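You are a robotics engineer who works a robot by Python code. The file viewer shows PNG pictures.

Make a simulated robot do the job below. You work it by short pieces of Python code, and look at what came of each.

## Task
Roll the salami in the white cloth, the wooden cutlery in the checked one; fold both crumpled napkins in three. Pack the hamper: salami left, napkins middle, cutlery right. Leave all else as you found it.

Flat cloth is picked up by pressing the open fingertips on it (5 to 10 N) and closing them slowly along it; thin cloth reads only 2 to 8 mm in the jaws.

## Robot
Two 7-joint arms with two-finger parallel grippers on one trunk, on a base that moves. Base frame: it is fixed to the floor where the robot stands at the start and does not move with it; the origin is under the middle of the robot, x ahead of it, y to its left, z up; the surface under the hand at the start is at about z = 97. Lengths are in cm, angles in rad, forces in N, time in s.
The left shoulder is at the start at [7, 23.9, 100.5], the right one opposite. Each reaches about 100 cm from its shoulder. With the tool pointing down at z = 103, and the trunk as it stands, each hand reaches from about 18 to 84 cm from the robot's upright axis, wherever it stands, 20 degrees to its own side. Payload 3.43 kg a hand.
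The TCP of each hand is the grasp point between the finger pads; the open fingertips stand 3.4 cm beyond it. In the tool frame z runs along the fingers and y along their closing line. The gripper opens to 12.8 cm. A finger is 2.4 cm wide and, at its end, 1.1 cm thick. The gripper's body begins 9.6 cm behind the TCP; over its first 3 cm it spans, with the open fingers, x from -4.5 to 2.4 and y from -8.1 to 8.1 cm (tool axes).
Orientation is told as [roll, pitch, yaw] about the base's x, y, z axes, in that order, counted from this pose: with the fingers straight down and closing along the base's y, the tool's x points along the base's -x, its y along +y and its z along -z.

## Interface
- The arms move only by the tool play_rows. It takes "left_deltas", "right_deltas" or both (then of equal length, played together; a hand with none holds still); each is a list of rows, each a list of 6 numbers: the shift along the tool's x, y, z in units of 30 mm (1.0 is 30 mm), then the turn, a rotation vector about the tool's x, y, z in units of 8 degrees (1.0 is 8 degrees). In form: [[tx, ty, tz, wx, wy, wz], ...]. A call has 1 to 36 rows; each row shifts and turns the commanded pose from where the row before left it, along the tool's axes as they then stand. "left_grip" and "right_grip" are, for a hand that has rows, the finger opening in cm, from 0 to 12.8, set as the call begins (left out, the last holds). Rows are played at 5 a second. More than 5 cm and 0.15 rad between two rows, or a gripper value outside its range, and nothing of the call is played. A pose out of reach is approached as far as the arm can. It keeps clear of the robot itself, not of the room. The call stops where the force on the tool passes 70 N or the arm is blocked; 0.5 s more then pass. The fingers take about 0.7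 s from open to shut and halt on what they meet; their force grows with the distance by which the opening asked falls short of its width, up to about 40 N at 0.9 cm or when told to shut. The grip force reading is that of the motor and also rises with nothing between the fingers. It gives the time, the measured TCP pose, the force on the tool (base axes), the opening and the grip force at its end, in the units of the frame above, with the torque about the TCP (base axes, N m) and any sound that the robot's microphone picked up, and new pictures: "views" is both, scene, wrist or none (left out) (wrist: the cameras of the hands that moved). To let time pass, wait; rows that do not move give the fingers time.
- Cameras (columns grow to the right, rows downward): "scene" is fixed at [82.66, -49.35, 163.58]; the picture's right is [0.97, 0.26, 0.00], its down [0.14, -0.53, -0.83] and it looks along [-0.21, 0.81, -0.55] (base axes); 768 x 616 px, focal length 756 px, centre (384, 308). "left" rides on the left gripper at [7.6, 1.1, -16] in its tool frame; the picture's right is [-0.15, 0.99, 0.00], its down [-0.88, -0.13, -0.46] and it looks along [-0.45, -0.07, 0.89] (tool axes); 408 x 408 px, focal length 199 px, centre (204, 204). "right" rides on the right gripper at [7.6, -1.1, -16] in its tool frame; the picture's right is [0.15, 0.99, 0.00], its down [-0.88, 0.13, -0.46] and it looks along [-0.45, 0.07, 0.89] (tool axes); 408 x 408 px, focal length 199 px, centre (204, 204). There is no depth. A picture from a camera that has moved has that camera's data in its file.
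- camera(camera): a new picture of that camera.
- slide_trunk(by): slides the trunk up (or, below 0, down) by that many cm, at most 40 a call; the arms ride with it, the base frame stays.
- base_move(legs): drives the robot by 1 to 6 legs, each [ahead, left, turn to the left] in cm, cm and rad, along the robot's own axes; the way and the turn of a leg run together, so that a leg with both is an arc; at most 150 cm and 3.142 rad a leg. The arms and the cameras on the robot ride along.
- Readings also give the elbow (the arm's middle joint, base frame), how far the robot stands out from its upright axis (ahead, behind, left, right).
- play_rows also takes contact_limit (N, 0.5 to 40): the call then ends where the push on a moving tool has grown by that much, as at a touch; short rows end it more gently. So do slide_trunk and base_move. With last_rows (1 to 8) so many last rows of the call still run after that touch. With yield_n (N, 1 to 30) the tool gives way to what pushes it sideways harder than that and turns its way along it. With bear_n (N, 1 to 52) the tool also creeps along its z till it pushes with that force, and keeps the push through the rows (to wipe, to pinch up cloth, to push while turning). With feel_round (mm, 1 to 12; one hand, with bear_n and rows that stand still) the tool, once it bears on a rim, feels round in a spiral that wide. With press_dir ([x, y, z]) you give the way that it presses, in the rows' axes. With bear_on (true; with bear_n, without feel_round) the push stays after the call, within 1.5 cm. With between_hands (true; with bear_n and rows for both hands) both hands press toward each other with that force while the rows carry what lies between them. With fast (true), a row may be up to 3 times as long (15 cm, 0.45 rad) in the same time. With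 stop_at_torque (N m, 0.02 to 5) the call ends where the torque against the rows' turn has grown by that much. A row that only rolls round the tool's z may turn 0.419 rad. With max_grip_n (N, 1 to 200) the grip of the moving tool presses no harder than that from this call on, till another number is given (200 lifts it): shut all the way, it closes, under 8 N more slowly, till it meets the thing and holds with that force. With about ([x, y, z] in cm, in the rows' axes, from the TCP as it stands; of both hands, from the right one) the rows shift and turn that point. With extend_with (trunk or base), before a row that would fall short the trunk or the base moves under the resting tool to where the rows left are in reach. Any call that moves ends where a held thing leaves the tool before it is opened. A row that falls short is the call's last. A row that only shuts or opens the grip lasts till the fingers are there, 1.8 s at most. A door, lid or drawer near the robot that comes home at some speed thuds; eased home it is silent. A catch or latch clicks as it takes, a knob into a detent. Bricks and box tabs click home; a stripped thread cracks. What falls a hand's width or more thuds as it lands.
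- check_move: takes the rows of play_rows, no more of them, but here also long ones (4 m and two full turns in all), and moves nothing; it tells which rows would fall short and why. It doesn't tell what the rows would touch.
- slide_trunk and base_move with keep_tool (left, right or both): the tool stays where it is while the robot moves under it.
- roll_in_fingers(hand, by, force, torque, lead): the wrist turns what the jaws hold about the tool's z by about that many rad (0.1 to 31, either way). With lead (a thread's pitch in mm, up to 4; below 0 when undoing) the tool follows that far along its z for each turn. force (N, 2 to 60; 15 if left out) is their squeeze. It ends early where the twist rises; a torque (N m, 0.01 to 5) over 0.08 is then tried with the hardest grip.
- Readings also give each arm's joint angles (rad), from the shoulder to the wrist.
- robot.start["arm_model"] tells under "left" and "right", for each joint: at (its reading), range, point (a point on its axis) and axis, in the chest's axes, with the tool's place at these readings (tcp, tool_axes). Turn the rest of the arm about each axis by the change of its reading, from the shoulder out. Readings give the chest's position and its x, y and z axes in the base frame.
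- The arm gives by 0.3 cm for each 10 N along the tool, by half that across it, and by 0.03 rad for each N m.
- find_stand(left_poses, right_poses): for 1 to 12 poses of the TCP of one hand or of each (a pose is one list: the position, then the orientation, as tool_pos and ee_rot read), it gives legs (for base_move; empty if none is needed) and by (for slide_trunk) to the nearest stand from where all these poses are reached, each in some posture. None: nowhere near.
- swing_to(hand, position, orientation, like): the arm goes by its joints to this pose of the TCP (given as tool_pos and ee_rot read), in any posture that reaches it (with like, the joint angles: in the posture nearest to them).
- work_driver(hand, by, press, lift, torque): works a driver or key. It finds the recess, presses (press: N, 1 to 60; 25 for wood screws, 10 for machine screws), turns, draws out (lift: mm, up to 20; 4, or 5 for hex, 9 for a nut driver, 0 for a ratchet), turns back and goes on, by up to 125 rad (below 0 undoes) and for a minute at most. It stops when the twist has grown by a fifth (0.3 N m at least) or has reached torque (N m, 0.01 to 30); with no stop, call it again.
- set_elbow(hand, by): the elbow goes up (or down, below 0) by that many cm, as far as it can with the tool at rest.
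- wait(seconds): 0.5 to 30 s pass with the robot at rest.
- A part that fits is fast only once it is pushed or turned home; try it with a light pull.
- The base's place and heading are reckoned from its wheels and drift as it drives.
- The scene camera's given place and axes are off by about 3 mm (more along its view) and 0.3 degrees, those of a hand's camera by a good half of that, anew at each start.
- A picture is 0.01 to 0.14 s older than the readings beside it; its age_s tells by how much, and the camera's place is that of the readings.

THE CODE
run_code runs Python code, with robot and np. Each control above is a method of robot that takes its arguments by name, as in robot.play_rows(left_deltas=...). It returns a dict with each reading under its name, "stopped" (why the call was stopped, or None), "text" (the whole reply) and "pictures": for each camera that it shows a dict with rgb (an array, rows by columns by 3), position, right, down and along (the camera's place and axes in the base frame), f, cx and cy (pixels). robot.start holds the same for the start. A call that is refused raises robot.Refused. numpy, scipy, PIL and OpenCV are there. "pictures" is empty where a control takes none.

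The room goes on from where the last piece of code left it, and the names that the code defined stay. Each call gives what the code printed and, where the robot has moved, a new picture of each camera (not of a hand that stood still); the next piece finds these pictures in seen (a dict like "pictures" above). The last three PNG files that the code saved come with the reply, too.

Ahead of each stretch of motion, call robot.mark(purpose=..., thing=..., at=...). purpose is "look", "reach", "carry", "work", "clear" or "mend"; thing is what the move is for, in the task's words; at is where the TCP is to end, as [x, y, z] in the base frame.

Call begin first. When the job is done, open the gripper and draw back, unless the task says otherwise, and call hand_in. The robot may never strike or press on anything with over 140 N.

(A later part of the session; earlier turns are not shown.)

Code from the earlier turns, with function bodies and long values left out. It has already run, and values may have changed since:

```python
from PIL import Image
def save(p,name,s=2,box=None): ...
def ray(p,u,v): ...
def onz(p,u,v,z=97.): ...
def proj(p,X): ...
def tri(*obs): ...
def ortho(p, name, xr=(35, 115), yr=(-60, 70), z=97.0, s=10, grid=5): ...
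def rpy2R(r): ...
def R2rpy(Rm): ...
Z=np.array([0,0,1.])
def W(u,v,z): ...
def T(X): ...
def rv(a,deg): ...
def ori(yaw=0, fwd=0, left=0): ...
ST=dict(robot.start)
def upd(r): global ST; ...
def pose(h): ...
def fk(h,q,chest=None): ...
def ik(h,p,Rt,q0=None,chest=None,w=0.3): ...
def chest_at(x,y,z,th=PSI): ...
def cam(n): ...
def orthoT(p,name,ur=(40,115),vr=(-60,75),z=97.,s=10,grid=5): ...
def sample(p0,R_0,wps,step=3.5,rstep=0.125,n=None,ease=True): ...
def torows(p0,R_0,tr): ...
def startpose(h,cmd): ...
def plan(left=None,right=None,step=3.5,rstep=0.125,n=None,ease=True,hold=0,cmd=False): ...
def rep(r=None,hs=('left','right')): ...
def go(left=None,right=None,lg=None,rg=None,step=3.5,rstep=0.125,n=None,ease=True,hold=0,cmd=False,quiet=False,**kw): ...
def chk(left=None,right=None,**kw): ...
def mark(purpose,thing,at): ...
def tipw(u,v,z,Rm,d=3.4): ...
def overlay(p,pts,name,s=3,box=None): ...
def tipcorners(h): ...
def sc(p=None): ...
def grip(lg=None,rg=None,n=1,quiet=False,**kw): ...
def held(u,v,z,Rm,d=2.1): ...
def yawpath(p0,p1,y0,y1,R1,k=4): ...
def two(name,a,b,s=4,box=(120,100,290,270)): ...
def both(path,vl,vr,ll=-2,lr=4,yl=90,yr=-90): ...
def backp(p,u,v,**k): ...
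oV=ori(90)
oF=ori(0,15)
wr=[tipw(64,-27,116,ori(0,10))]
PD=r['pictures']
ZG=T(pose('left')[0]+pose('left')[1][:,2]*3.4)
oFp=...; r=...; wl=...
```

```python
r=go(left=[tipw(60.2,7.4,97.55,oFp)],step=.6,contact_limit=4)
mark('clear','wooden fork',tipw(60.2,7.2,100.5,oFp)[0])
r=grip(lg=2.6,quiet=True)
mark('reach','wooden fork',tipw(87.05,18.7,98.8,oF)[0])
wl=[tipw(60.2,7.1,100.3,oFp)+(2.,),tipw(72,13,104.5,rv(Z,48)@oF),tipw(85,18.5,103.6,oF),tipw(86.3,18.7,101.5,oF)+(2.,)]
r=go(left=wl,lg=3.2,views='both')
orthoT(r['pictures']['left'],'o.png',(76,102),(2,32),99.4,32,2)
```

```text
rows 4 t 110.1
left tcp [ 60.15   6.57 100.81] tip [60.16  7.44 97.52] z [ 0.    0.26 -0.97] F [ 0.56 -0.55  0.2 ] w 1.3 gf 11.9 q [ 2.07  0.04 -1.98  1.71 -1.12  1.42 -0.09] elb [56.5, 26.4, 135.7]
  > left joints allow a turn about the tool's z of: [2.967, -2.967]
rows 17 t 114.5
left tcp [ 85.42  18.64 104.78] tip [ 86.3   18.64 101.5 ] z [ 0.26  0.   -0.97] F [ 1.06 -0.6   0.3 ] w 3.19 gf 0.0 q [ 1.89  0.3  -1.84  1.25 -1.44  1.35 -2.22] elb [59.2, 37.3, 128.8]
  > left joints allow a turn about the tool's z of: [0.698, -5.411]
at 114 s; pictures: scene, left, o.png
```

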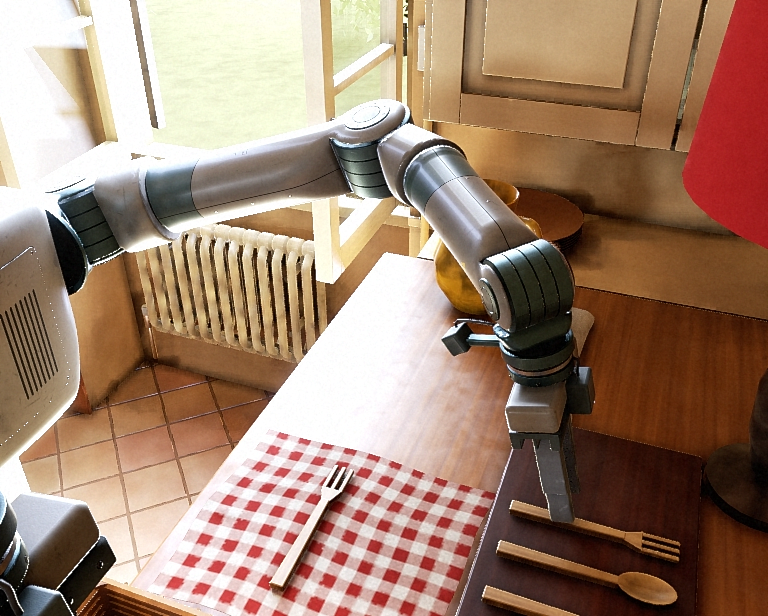

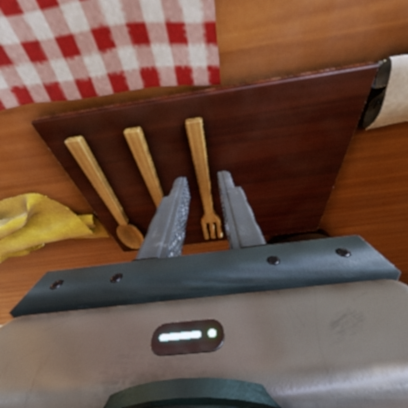

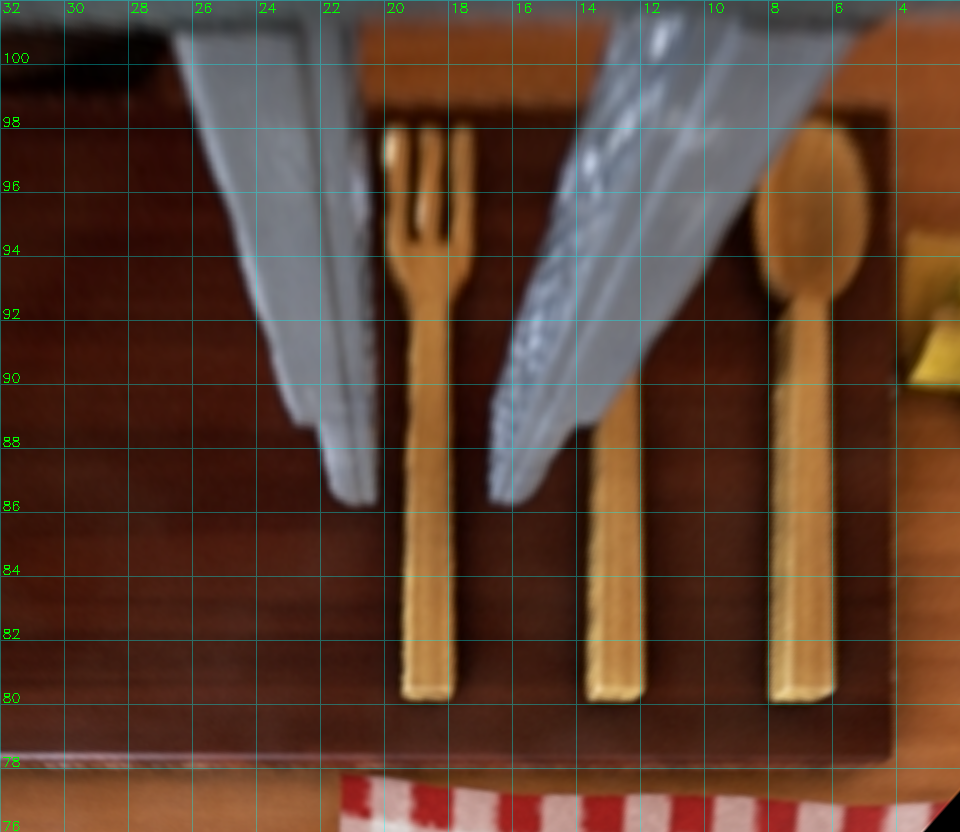

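```python
r=go(left=[tipw(87.05,18.62,98.8,oF)],step=1.2,contact_limit=4)
if T(pose('left')[0]+pose('left')[1][:,2]*3.4)[2]<99.1:
    r=grip(lg=0,max_grip_n=15)
    if 1.0<ST['left_gripper_width']<1.8:
        wl=[tipw(86,18.5,102.5,oF)+(2.,),tipw(74,13,104.5,rv(Z,42)@oF),tipw(61.5,7.7,102.2,oFp),tipw(60.2,7.4,99.7,oFp)+(2.,)]
        mark('carry','wooden fork',tipw(60.2,7.4,98.6,oFp)[0])
        r=go(left=wl,views='both')
        save(r['pictures']['left'],'l.png',5,(130,80,290,270))
        save(r['pictures']['scene'],'s.png',6,(230,440,400,616))
```

```text
rows 4 t 116.1
left tcp [ 86.18  18.65 102.04] tip [87.06 18.65 98.76] z [ 0.26  0.   -0.97] F [ 0.98 -0.71  0.4 ] w 3.19 gf 0.0 q [ 1.85  0.29 -1.85  1.23 -1.46  1.31 -2.22] elb [59.7, 37.0, 127.2]
  > left joints allow a turn about the tool's z of: [0.698, -5.411]
left tcp [ 86.16  18.64 102.04] tip [87.03 18.65 98.75] z [ 0.26  0.   -0.97] F [ 1.03 -1.2   0.3 ] w 1.3 gf 12.2 q [ 1.85  0.29 -1.85  1.23 -1.46  1.32 -2.22] elb [59.7, 36.9, 127.2]
  > left_mean force: [0.74, -1.02, 0.62]
  > right_mean force: [0.31, 0.56, 0.47]
  > left joints allow a turn about the tool's z of: [0.698, -5.411]
rows 18 t 122.1
left tcp [ 60.12   6.6  103.02] tip [60.11  7.48 99.74] z [-0.    0.26 -0.97] F [ 0.25 -0.48 -0.5 ] w 1.28 gf 12.6 q [ 2.08  0.04 -1.94  1.69 -1.1   1.47 -0.11] elb [56.1, 26.7, 136.5]
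  > left joints allow a turn about the tool's z of: [2.967, -2.967]
at 122 s; pictures: scene, left, l.png, s.png
```

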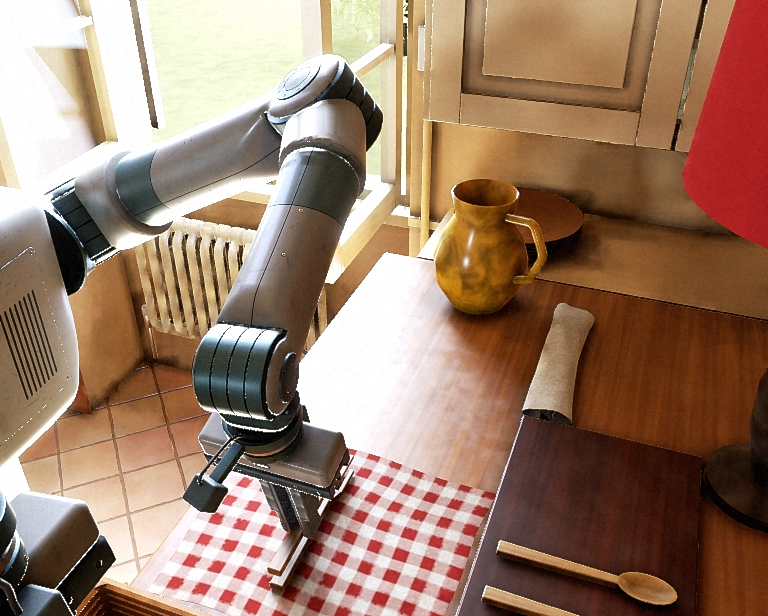

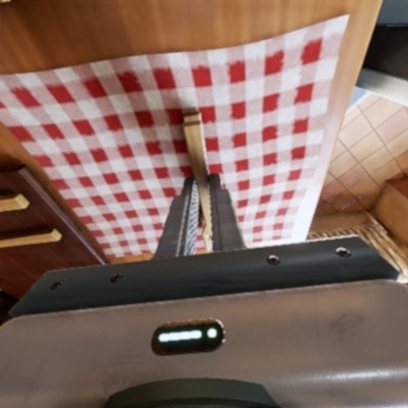

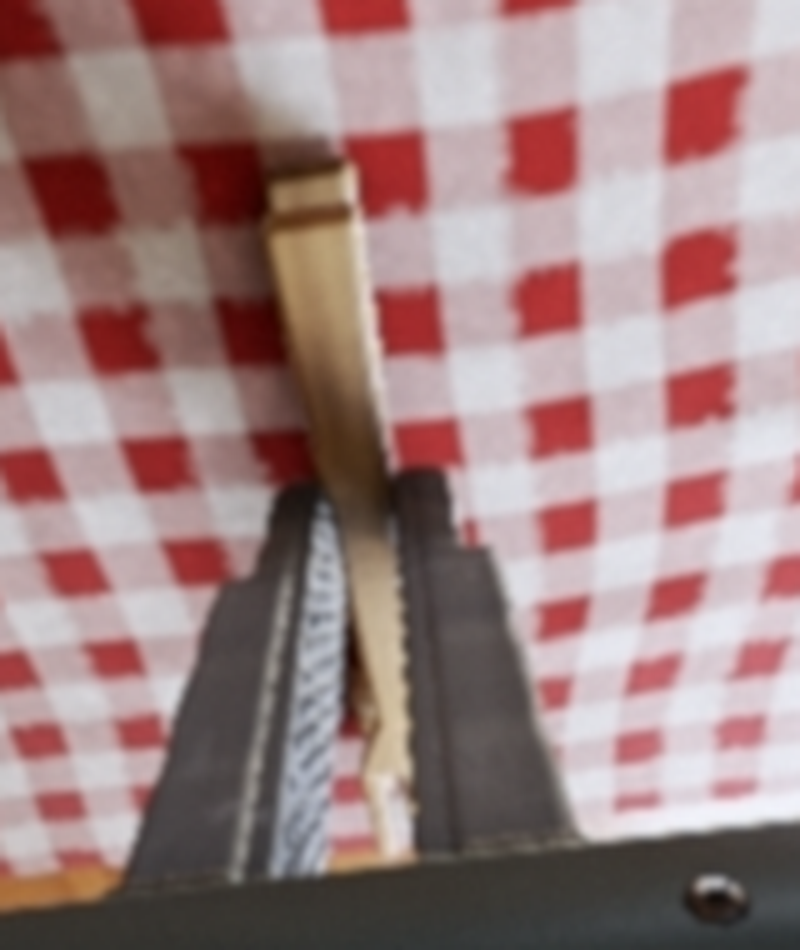

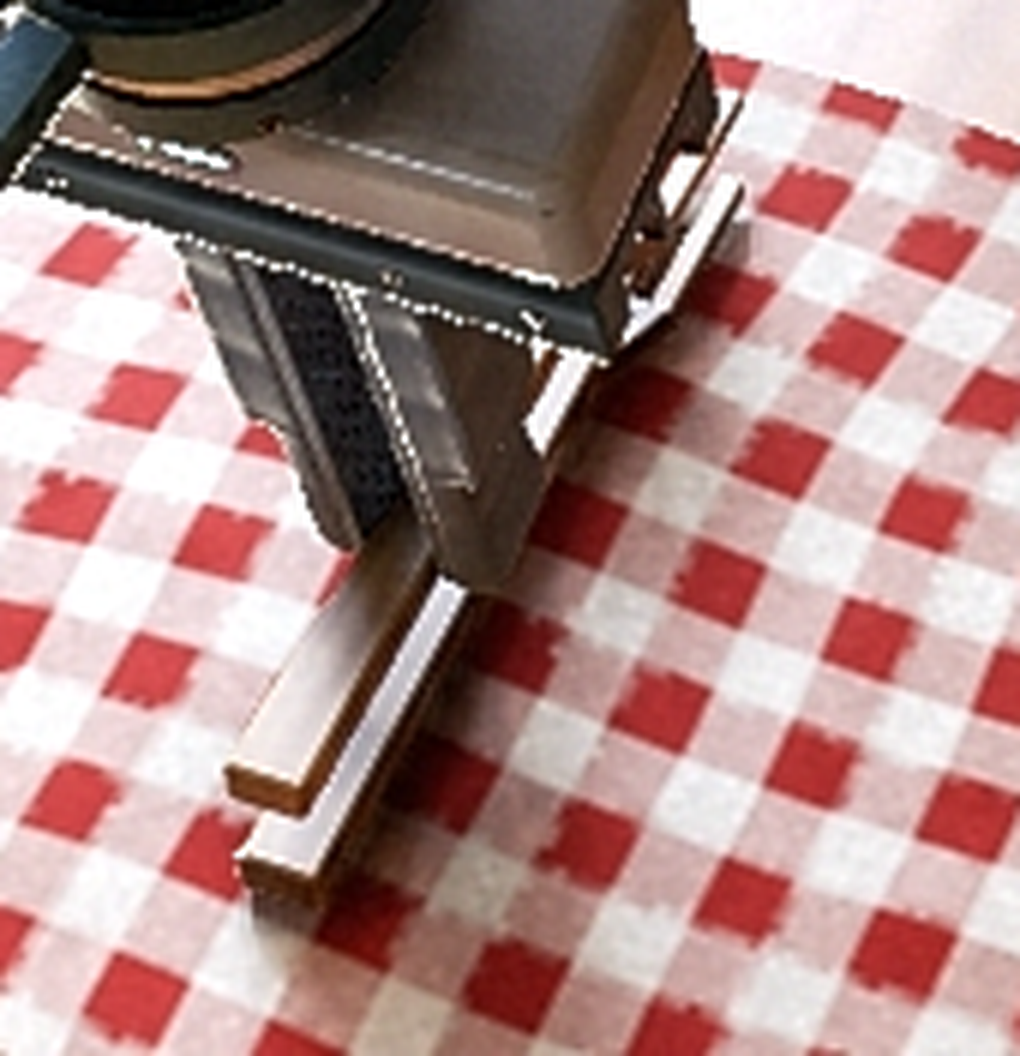

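```python
r=go(left=[tipw(60.2,7.4,98.3,oFp)],step=.4,ease=False,contact_limit=3)
mark('clear','wooden fork',tipw(60.2,7,102,oFp)[0])
r=grip(lg=2.6,quiet=True)
r=go(left=[tipw(60.2,7.0,101.5,oFp)+(2.,),tipw(58,16,106,ori(90,0,8)),tipw(52,42,108,ori(90))],quiet=True)
mark('reach','wooden spoon',tipw(87.05,6.6,98.8,oF)[0])
wr=[tipw(76,-6,110,oF),tipw(85,6.2,104,oF),tipw(86.3,6.6,101.5,oF)+(2.,)]
chk(right=wr)
r=go(right=wr,rg=3.2,views='both')
orthoT(r['pictures']['right'],'o.png',(76,102),(-10,20),99.4,32,2)
orthoT(r['pictures']['right'],'o2.png',(78,110),(-30,8),97.6,28,2)
```

```text
rows 4 t 123.3
left tcp [ 60.19   6.59 101.57] tip [60.22  7.46 98.28] z [ 0.01  0.26 -0.97] F [-0.16 -0.42  0.4 ] w 1.28 gf 12.4 q [ 2.08  0.04 -1.97  1.71 -1.12  1.43 -0.1 ] elb [56.3, 26.5, 136.2]
  > left joints allow a turn about the tool's z of: [2.967, -2.967]
15 every row is in reach
rows 15 t 131.9
right tcp [ 85.3    6.57 105.01] tip [ 86.17   6.59 101.72] z [ 0.26  0.01 -0.97] F [-0.17  0.69  0.1 ] w 3.19 gf 0.1 q [ 1.89  0.17 -1.85  1.16 -1.41  1.34 -2.19] elb [53.9, -24.3, 129.1]
  > right joints allow a turn about the tool's z of: [5.411, -0.698]
at 132 s; pictures: scene, right, left, o.png, o2.png
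```

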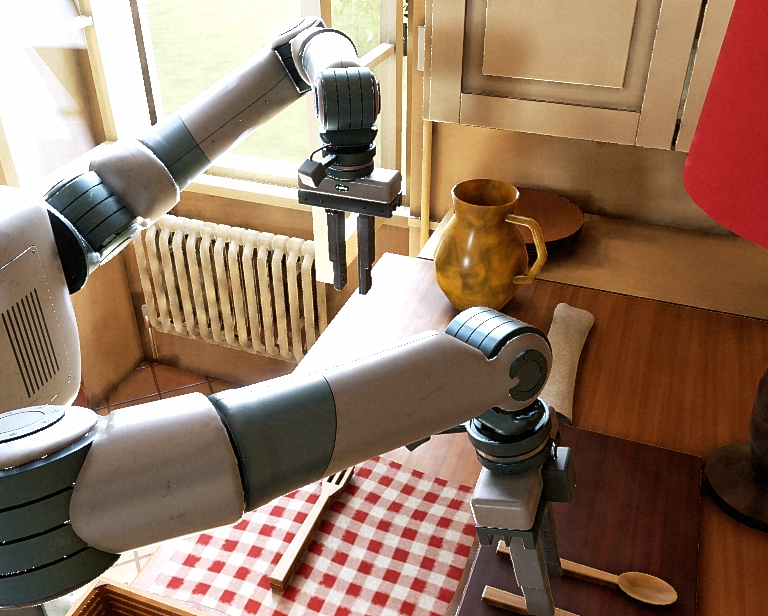

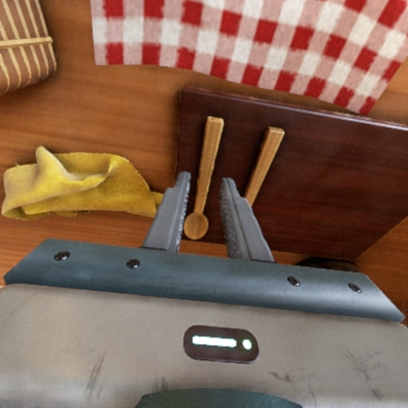

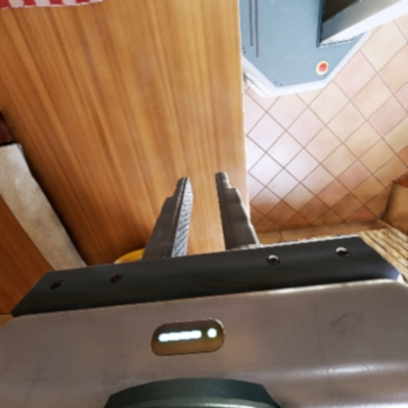

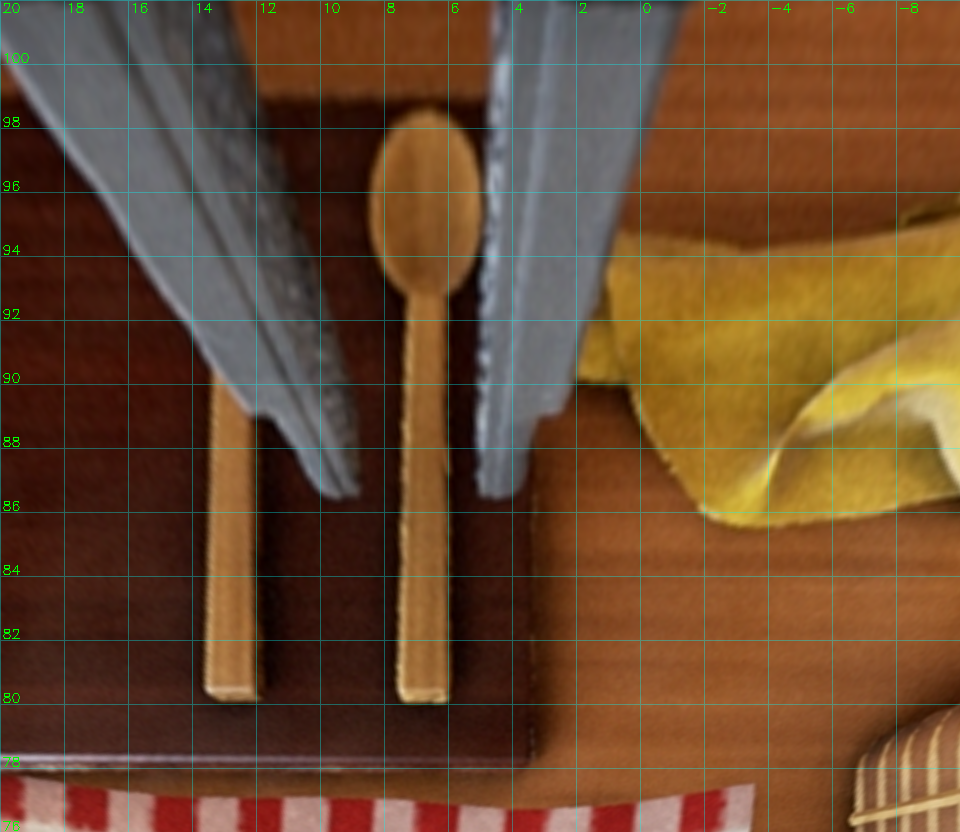

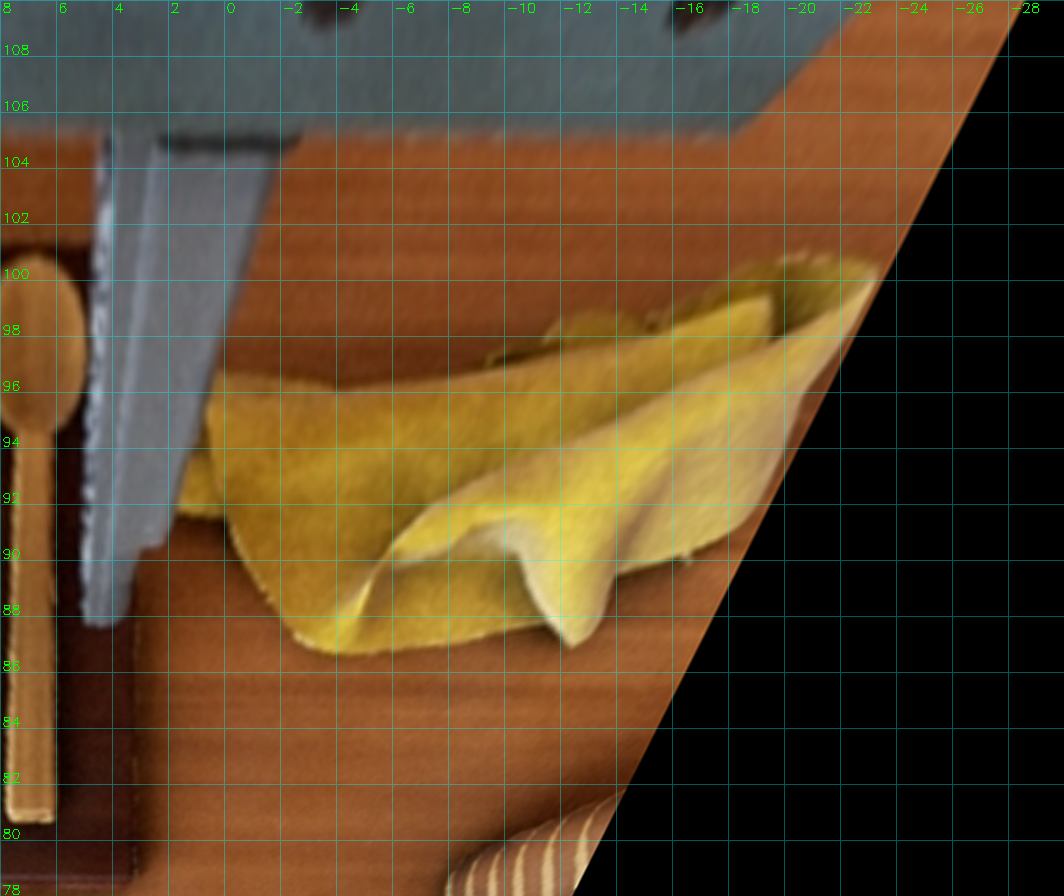

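```python
NAP=[r['pictures']['right']]
r=go(right=[tipw(87.05,6.7,98.8,oF)],step=1.2,contact_limit=4)
oSp=rv(Z,-90)@oF
if T(pose('right')[0]+pose('right')[1][:,2]*3.4)[2]<99.1:
    r=grip(rg=0,max_grip_n=15,views='wrist');NAP.append(r['pictures']['right'])
    if 1.0<ST['right_gripper_width']<1.8:
        wr=[tipw(86,6.7,102.5,oF)+(2.,),tipw(73,9,105,rv(Z,-44)@oF),tipw(58.3,11.5,103,oSp),tipw(57.3,11.6,100,oSp)+(2.,)]
        chk(right=wr+[tipw(57.3,11.6,97.5,oSp)])
        mark('carry','wooden spoon',tipw(57.3,11.6,97.6,oSp)[0])
        r=go(right=wr,views='both')
        orthoT(r['pictures']['right'],'o.png',(46,70),(-6,26),98.7,32,1)
        save(r['pictures']['scene'],'s.png',6,(230,440,400,616))
```

```text
rows 5 t 133.7
right tcp [ 86.2    6.69 102.  ] tip [87.09  6.69 98.72] z [ 0.26  0.   -0.97] F [0.07 0.31 1.2 ] w 3.18 gf 0.1 q [ 1.85  0.16 -1.86  1.13 -1.44  1.31 -2.19] elb [54.5, -23.9, 127.3]
  > right joints allow a turn about the tool's z of: [5.411, -0.698]
right tcp [ 86.21   6.76 102.01] tip [87.1   6.75 98.73] z [ 0.26 -0.   -0.97] F [0.12 0.82 1.  ] w 1.28 gf 12.2 q [ 1.85  0.15 -1.86  1.13 -1.44  1.31 -2.19] elb [54.49, -23.7, 127.3]
  > left_mean force: [1.18, -0.78, -0.16]
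  > right_mean force: [-0.15, 0.54, 0.71]
  > right joints allow a turn about the tool's z of: [5.411, -0.698]
19 every row is in reach
rows 18 t 139.8
right tcp [ 57.23  12.4  103.29] tip [ 57.22  11.51 100.01] z [-0.   -0.26 -0.97] F [-0.27  0.68  0.7 ] w 1.28 gf 11.9 q [ 2.14  0.03 -1.97  1.77 -1.05  1.4  -0.06] elb [50.4, -17.9, 138.7]
  > right joints allow a turn about the tool's z of: [2.618, -3.142]
at 140 s; pictures: scene, right, o.png, s.png
```

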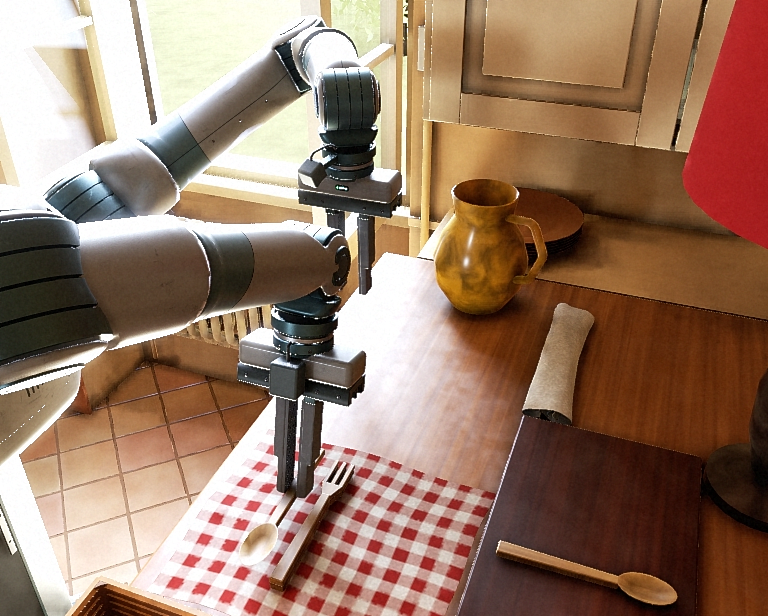

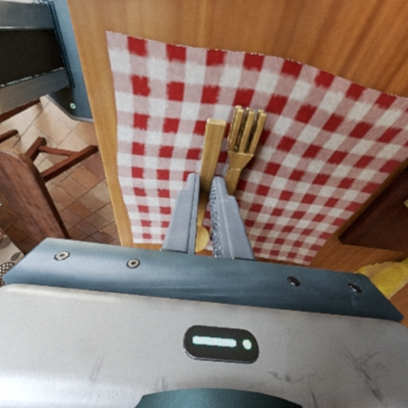

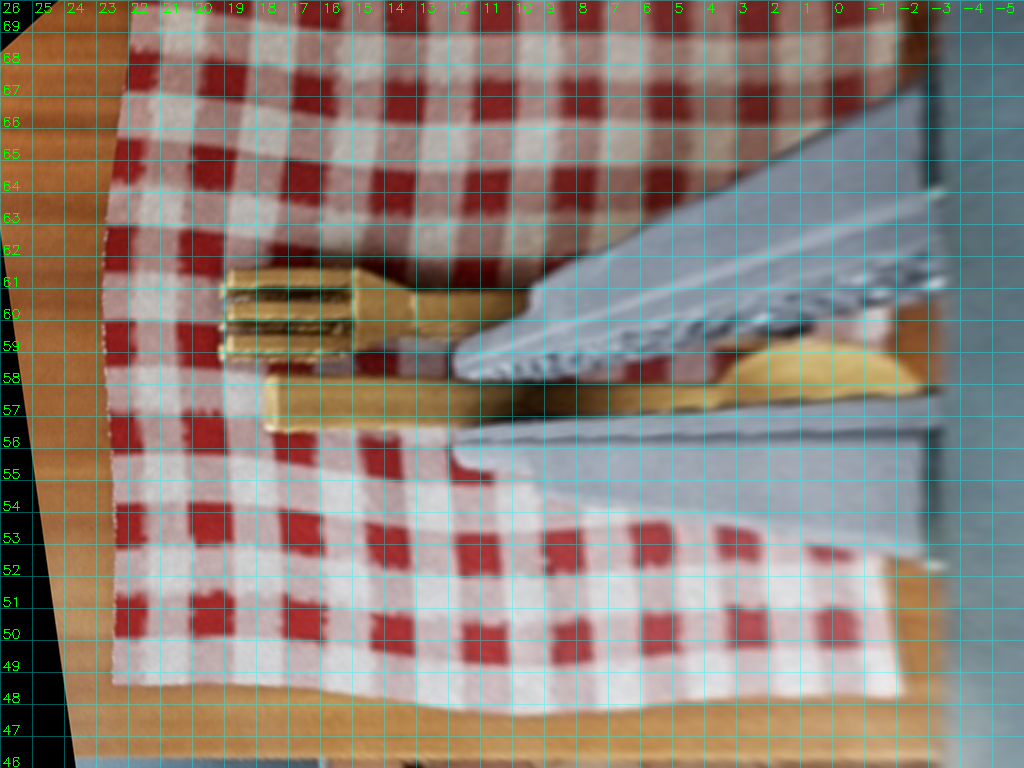

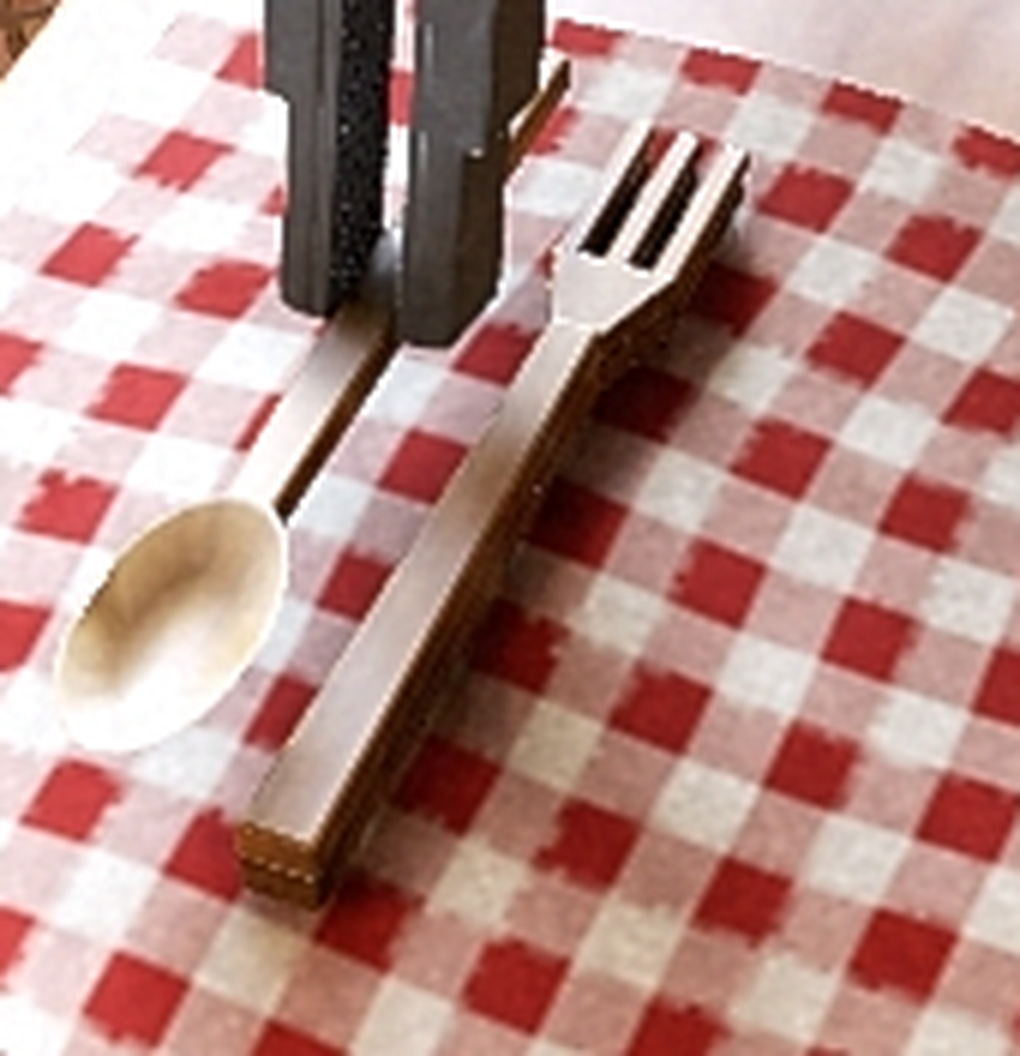

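```python
r=go(right=[tipw(57.3,11.6,97.5,oSp)],step=.8,contact_limit=4)
mark('clear','wooden spoon',tipw(57.3,11.8,101,oSp)[0])
r=grip(rg=1.9,quiet=True)
r=go(right=[tipw(57.3,11.9,100.5,oSp)],step=1.5,ease=False,quiet=True)
mark('reach','wooden spoon',tipw(87.05,12.7,98.8,oF)[0])
wr=[tipw(59,12,103,oSp)+(2.5,),tipw(72,12.3,105,rv(Z,-48)@oF),tipw(85,12.7,103.6,oF),tipw(86.3,12.7,101.5,oF)+(2.,)]
r=go(right=wr,rg=3.2,views='both')
orthoT(r['pictures']['right'],'o.png',(76,102),(-6,24),99.2,32,2)
save(r['pictures']['scene'],'s.png',6,(210,440,400,616))
```

```text
rows 5 t 141.9
right tcp [ 57.31  12.49 100.8 ] tip [57.32 11.61 97.52] z [ 0.   -0.26 -0.97] F [ 0.33  0.74 -0.3 ] w 1.28 gf 12.6 q [ 2.11  0.02 -1.99  1.78 -1.09  1.37 -0.04] elb [51.2, -17.5, 137.4]
  > right joints allow a turn about the tool's z of: [2.618, -3.142]
rows 17 t 147.4
right tcp [ 85.38  12.84 104.88] tip [ 86.27  12.85 101.6 ] z [ 0.26  0.   -0.97] F [-0.14  0.39  0.7 ] w 3.18 gf 0.1 q [ 1.86  0.04 -1.81  1.02 -1.42  1.38 -2.17] elb [55.0, -18.6, 128.1]
  > right joints allow a turn about the tool's z of: [5.411, -0.698]
at 147 s; pictures: scene, right, o.png, s.png
```

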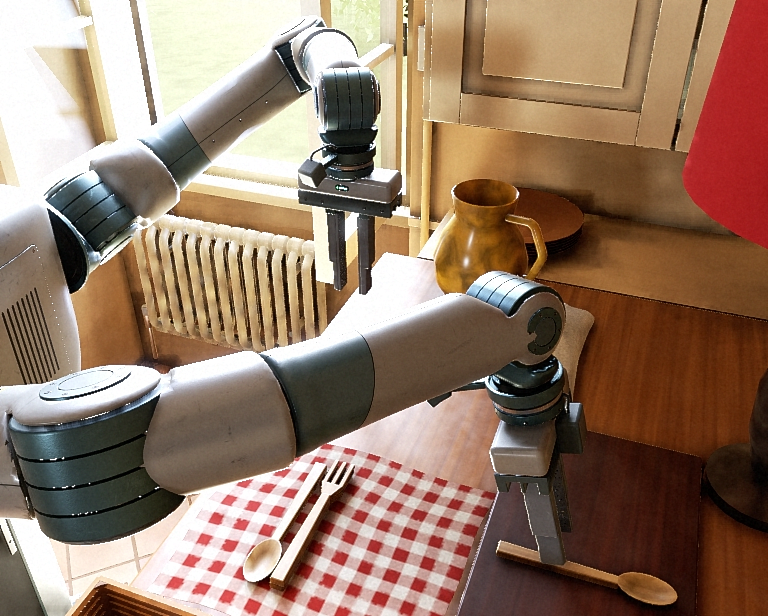

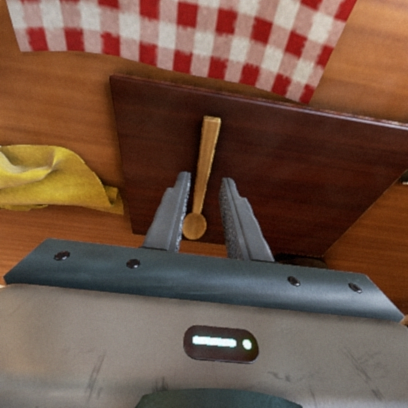

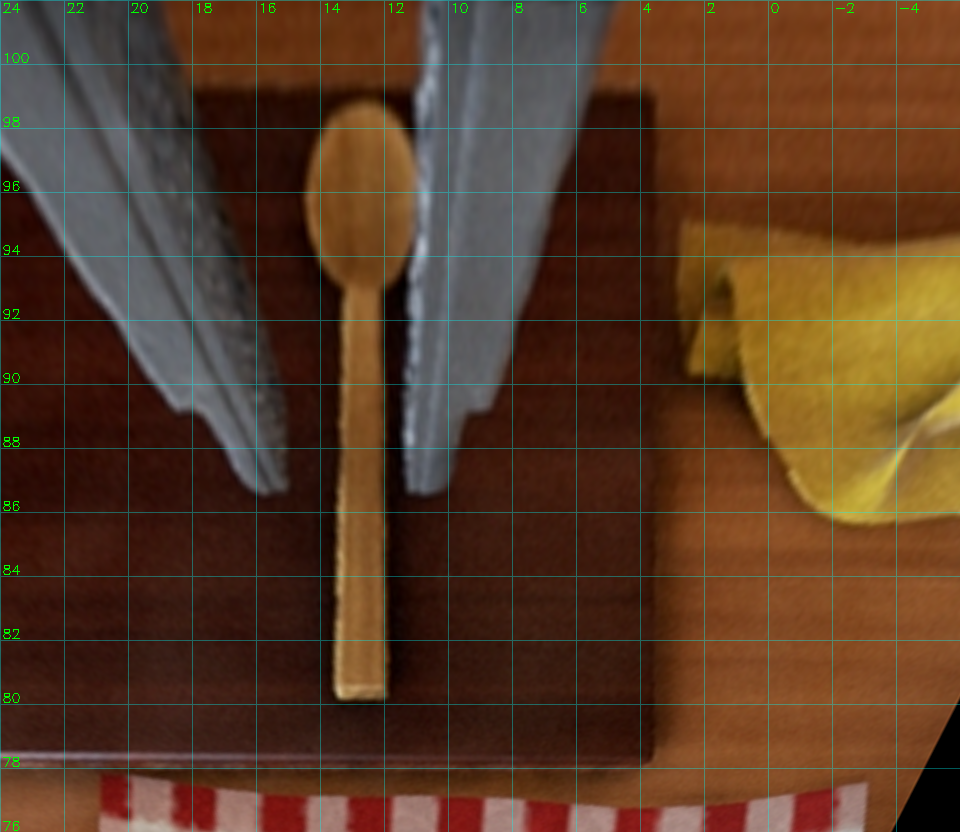

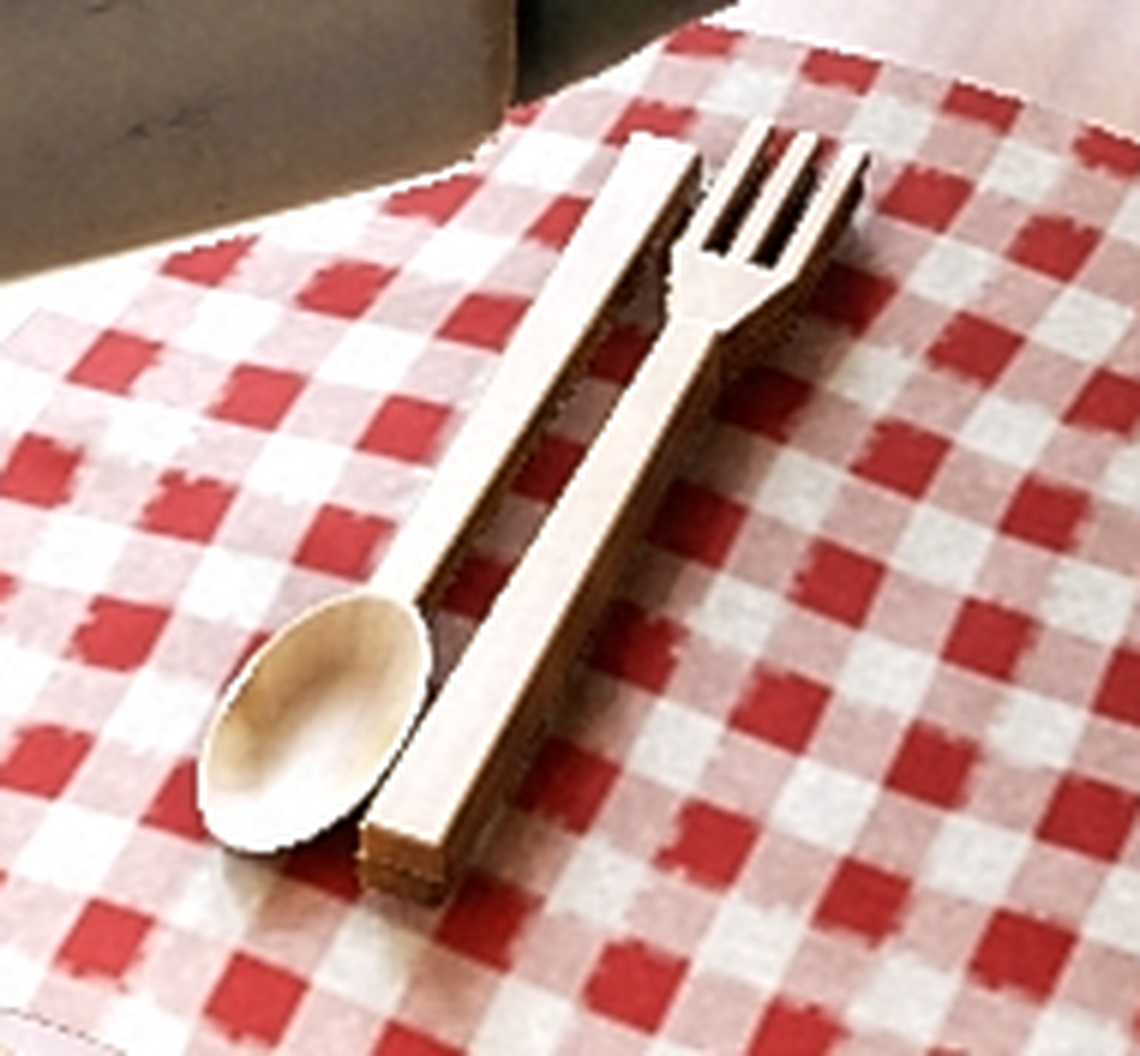

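```python
NAP.append(r['pictures']['right'])
r=go(right=[tipw(87.05,12.7,98.8,oF)],step=1.2,contact_limit=4)
if T(pose('right')[0]+pose('right')[1][:,2]*3.4)[2]<99.1:
    r=grip(rg=0,max_grip_n=15)
    if 1.0<ST['right_gripper_width']<1.8:
        wr=[tipw(86,12.7,102.5,oF)+(2.,),tipw(73,12.2,105,rv(Z,-44)@oF),tipw(58.3,11.7,103,oSp),tipw(57.3,11.6,100,oSp)+(2.,)]
        mark('carry','wooden spoon',tipw(57.3,11.6,98.3,oSp)[0])
        r=go(right=wr)
        r=go(right=[tipw(57.3,11.6,98.3,oSp)],step=.5,contact_limit=3,views='both')
        save(r['pictures']['scene'],'s.png',6,(210,440,400,616))
```

```text
rows 4 t 149.1
right tcp [ 86.15  12.68 102.09] tip [87.04 12.66 98.81] z [ 0.26 -0.01 -0.97] F [-0.51  0.05  0.8 ] w 3.18 gf 0.1 q [ 1.82  0.03 -1.83  1.   -1.45  1.35 -2.18] elb [55.4, -18.2, 126.5]
  > right joints allow a turn about the tool's z of: [5.236, -0.698]
right tcp [ 86.18  12.68 102.03] tip [87.07 12.66 98.75] z [ 0.26 -0.   -0.97] F [0.23 0.73 0.9 ] w 1.28 gf 12.9 q [ 1.82  0.03 -1.83  1.   -1.45  1.35 -2.18] elb [55.4, -18.2, 126.4]
  > left_mean force: [0.14, -0.4, -0.31]
  > right_mean force: [-0.06, 0.46, 0.85]
  > right joints allow a turn about the tool's z of: [5.236, -0.698]
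rows 18 t 155.6
right tcp [ 57.26  12.36 103.27] tip [57.27 11.46 99.99] z [ 0.   -0.26 -0.96] F [-0.28  0.78 -0.2 ] w 1.28 gf 12.2 q [ 2.13  0.03 -1.96  1.77 -1.06  1.42 -0.05] elb [50.6, -18.0, 138.4]
  > right joints allow a turn about the tool's z of: [2.793, -3.142]
rows 5 t 157.2
right tcp [ 57.25  12.47 101.63] tip [57.27 11.6  98.34] z [ 0.   -0.25 -0.97] F [-0.14  0.39  0.  ] w 1.28 gf 12.8 q [ 2.11  0.03 -1.97  1.79 -1.09  1.39 -0.04] elb [51.1, -18.0, 137.5]
  > right joints allow a turn about the tool's z of: [2.618, -3.142]
at 157 s; pictures: scene, right, s.png
```

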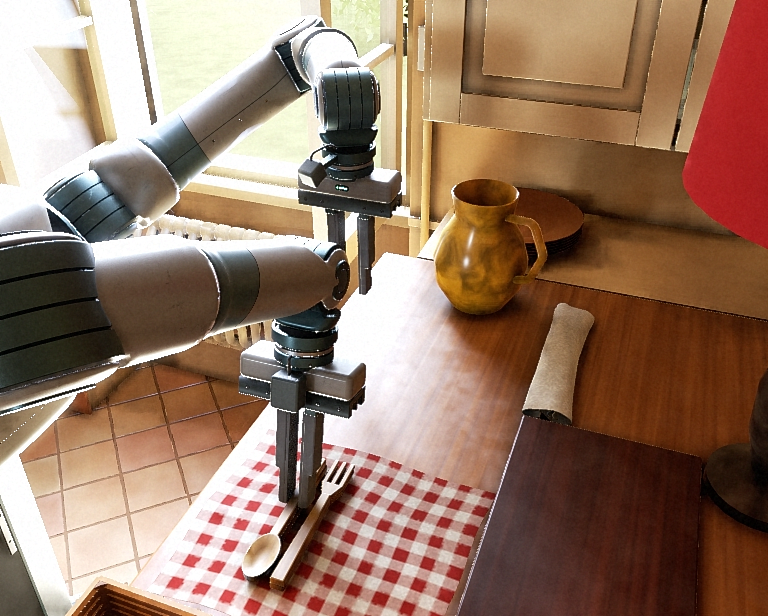

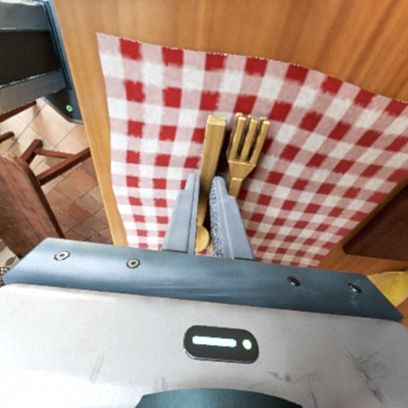

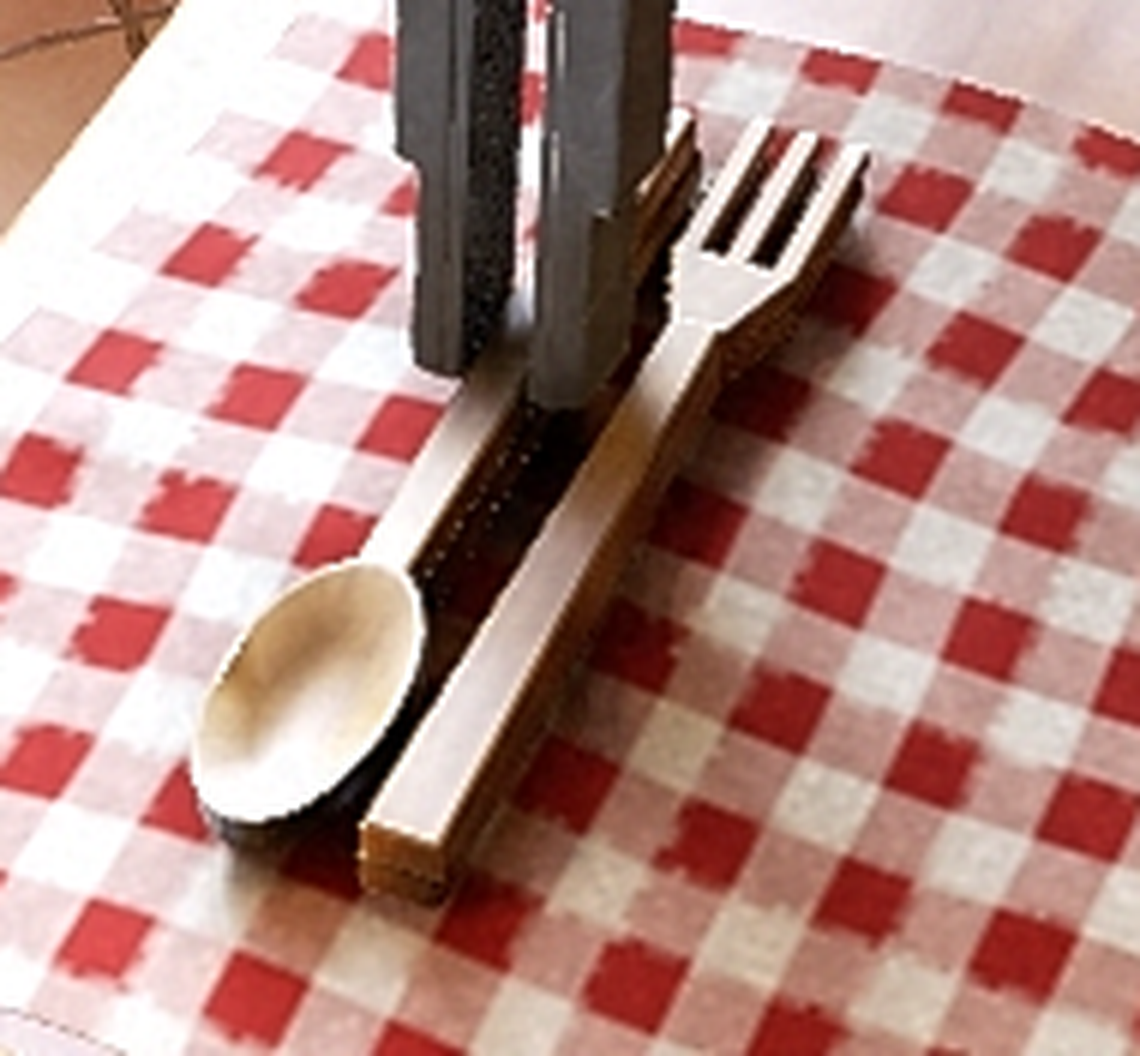

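```python
mark('clear','wooden spoon',tipw(57.3,11.8,101,oSp)[0])
r=grip(rg=1.9,quiet=True)
r=go(right=[tipw(57.3,11.9,101,oSp)],step=1.5,ease=False,quiet=True)
oLn=ori(90,2,-2);oRn=ori(-90,2,4)
wr=[tipw(54,6,103.5,ori(-90,1,-4)),tipw(48.8,-1.9,99.7,oRn)]
wl=[tipw(51,34,105,ori(90)),tipw(49.1,20.9,99.7,oLn)]
chk(left=wl,right=wr)
mark('reach','checked cloth',tipw(49.1,20.9,97.2,oLn)[0])
r=go(left=wl,right=wr,lg=2.6,rg=2.6,step=3,views='both')
a=orthoT(r['pictures']['left'],None,(43,67),(8,27),97.1,32,1);b_=orthoT(r['pictures']['right'],None,(43,67),(-8,11),97.1,32,1)
Image.fromarray(np.hstack([a,b_])).save('o.png')
```

```text
9 every row is in reach
rows 10 t 161.7
left tcp [ 49.07  20.84 103.16] tip [49.19 20.74 99.76] z [ 0.03 -0.03 -1.  ] F [ 0.39 -0.87 -0.3 ] w 2.58 gf 0.0 q [ 2.16  0.57 -1.9   2.36 -1.25  1.21  0.09] elb [52.2, 49.0, 136.7]
right tcp [ 48.77  -2.19 103.14] tip [48.88 -1.96 99.75] z [ 0.03  0.07 -1.  ] F [0.42 0.85 0.8 ] w 2.58 gf 0.0 q [ 2.2   0.59 -1.95  2.38 -1.24  1.15  0.06] elb [42.3, -40.3, 137.5]
  > left joints allow a turn about the tool's z of: [3.142, -3.316]
  > right joints allow a turn about the tool's z of: [3.316, -3.142]
at 162 s; pictures: scene, right, left, o.png
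```

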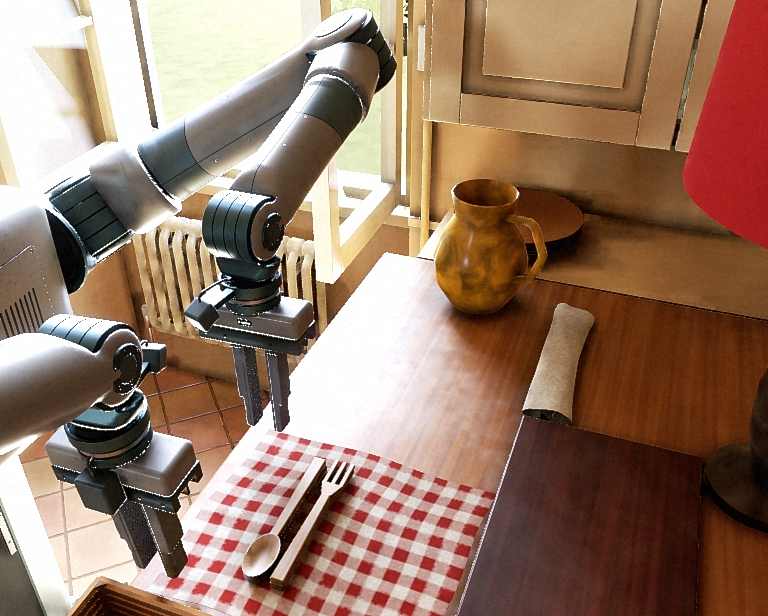

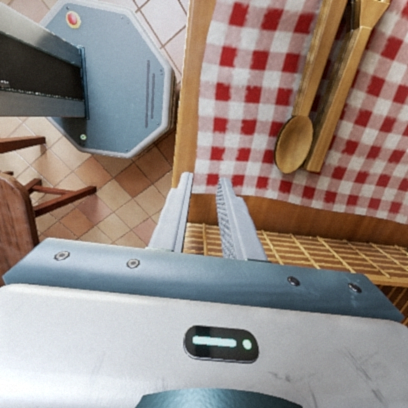

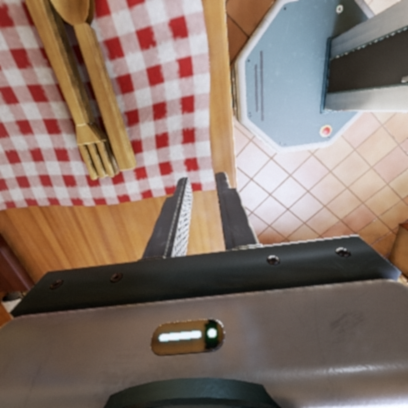

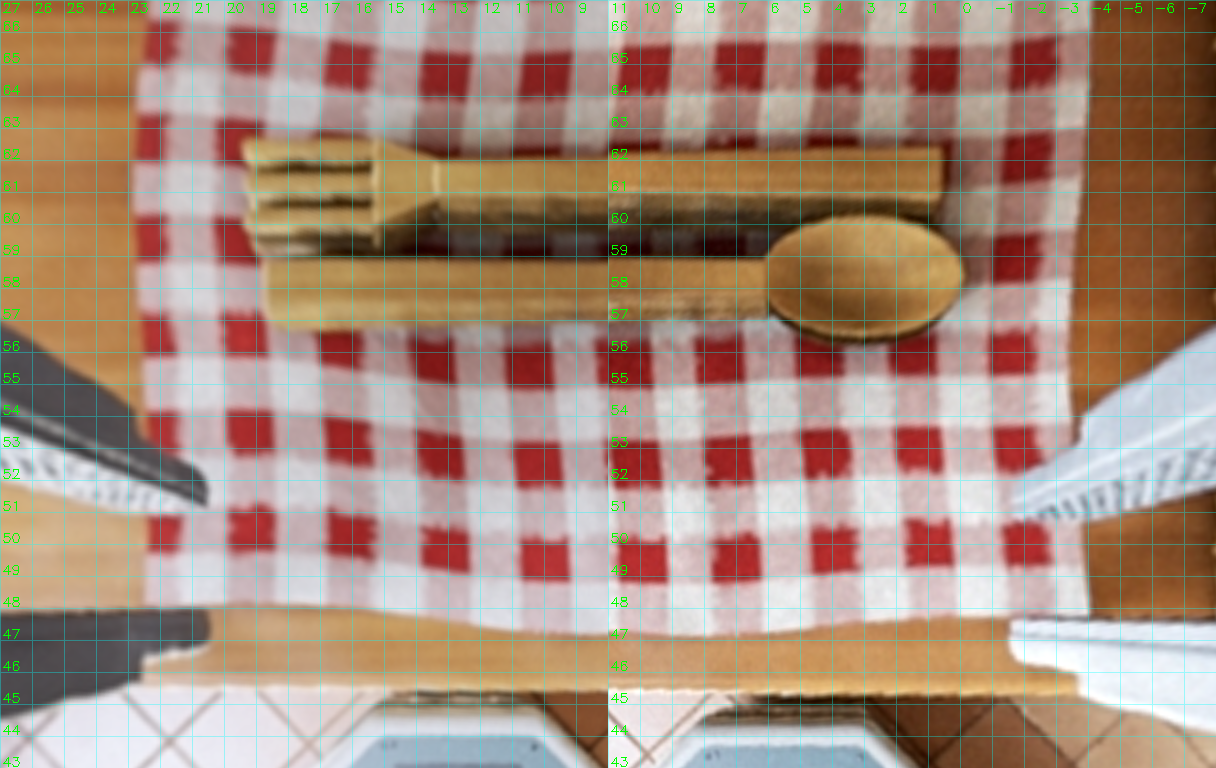

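```python
def pinch(left=None,right=None,f=7,views='both'):
    r=go(left=left,right=right,step=1.0,quiet=True)
    a={h+'_deltas':[[0.]*6]*4 for h,w in(('left',left),('right',right)) if w}
    r=upd(robot.play_rows(**a,bear_n=f))
    rep(None,[h for h,w in(('left',left),('right',right)) if w])
    return grip(lg=0 if left else None,rg=0 if right else None,n=6,max_grip_n=25,bear_n=f,views=views)
r=pinch([tipw(49.05,20.9,97.2,oLn)],[tipw(48.75,-2.0,97.25,oRn)])
a=orthoT(r['pictures']['left'],None,(43,67),(8,27),98.6,32,1);b_=orthoT(r['pictures']['right'],None,(43,67),(-8,11),98.6,32,1)
Image.fromarray(np.hstack([a,b_])).save('o.png')
```

```text
left tcp [ 48.96  21.04 100.52] tip [49.08 20.92 97.12] z [ 0.03 -0.04 -1.  ] F [1.17 0.32 8.3 ] w 2.58 gf 0.1 q [ 2.12  0.57 -1.95  2.38 -1.32  1.18  0.12] elb [53.1, 48.8, 135.3]
right tcp [ 48.69  -2.13 100.55] tip [48.79 -1.91 97.16] z [ 0.03  0.07 -1.  ] F [-0.33  0.27  9.6 ] w 2.58 gf 0.0 q [ 2.15  0.58 -1.98  2.4  -1.32  1.12  0.1 ] elb [43.5, -39.9, 136.1]
left tcp [ 48.97  20.98 100.53] tip [49.08 20.85 97.13] z [ 0.03 -0.04 -1.  ] F [0.29 0.13 7.8 ] w 0.19 gf 24.6 q [ 2.12  0.57 -1.94  2.38 -1.32  1.18  0.12] elb [53.1, 48.8, 135.3]
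right tcp [ 48.66  -2.16 100.57] tip [48.78 -1.93 97.18] z [ 0.04  0.07 -1.  ] F [-0.21  1.08  5.4 ] w 0.2 gf 25.0 q [ 2.15  0.58 -1.98  2.4  -1.32  1.12  0.11] elb [43.5, -40.0, 136.0]
  > left_mean force: [0.37, -0.43, 7.11]
  > right_mean force: [-0.26, 1.11, 7.28]
  > left joints allow a turn about the tool's z of: [3.142, -3.142]
  > right joints allow a turn about the tool's z of: [3.142, -3.142]
at 167 s; pictures: scene, right, left, o.png
```

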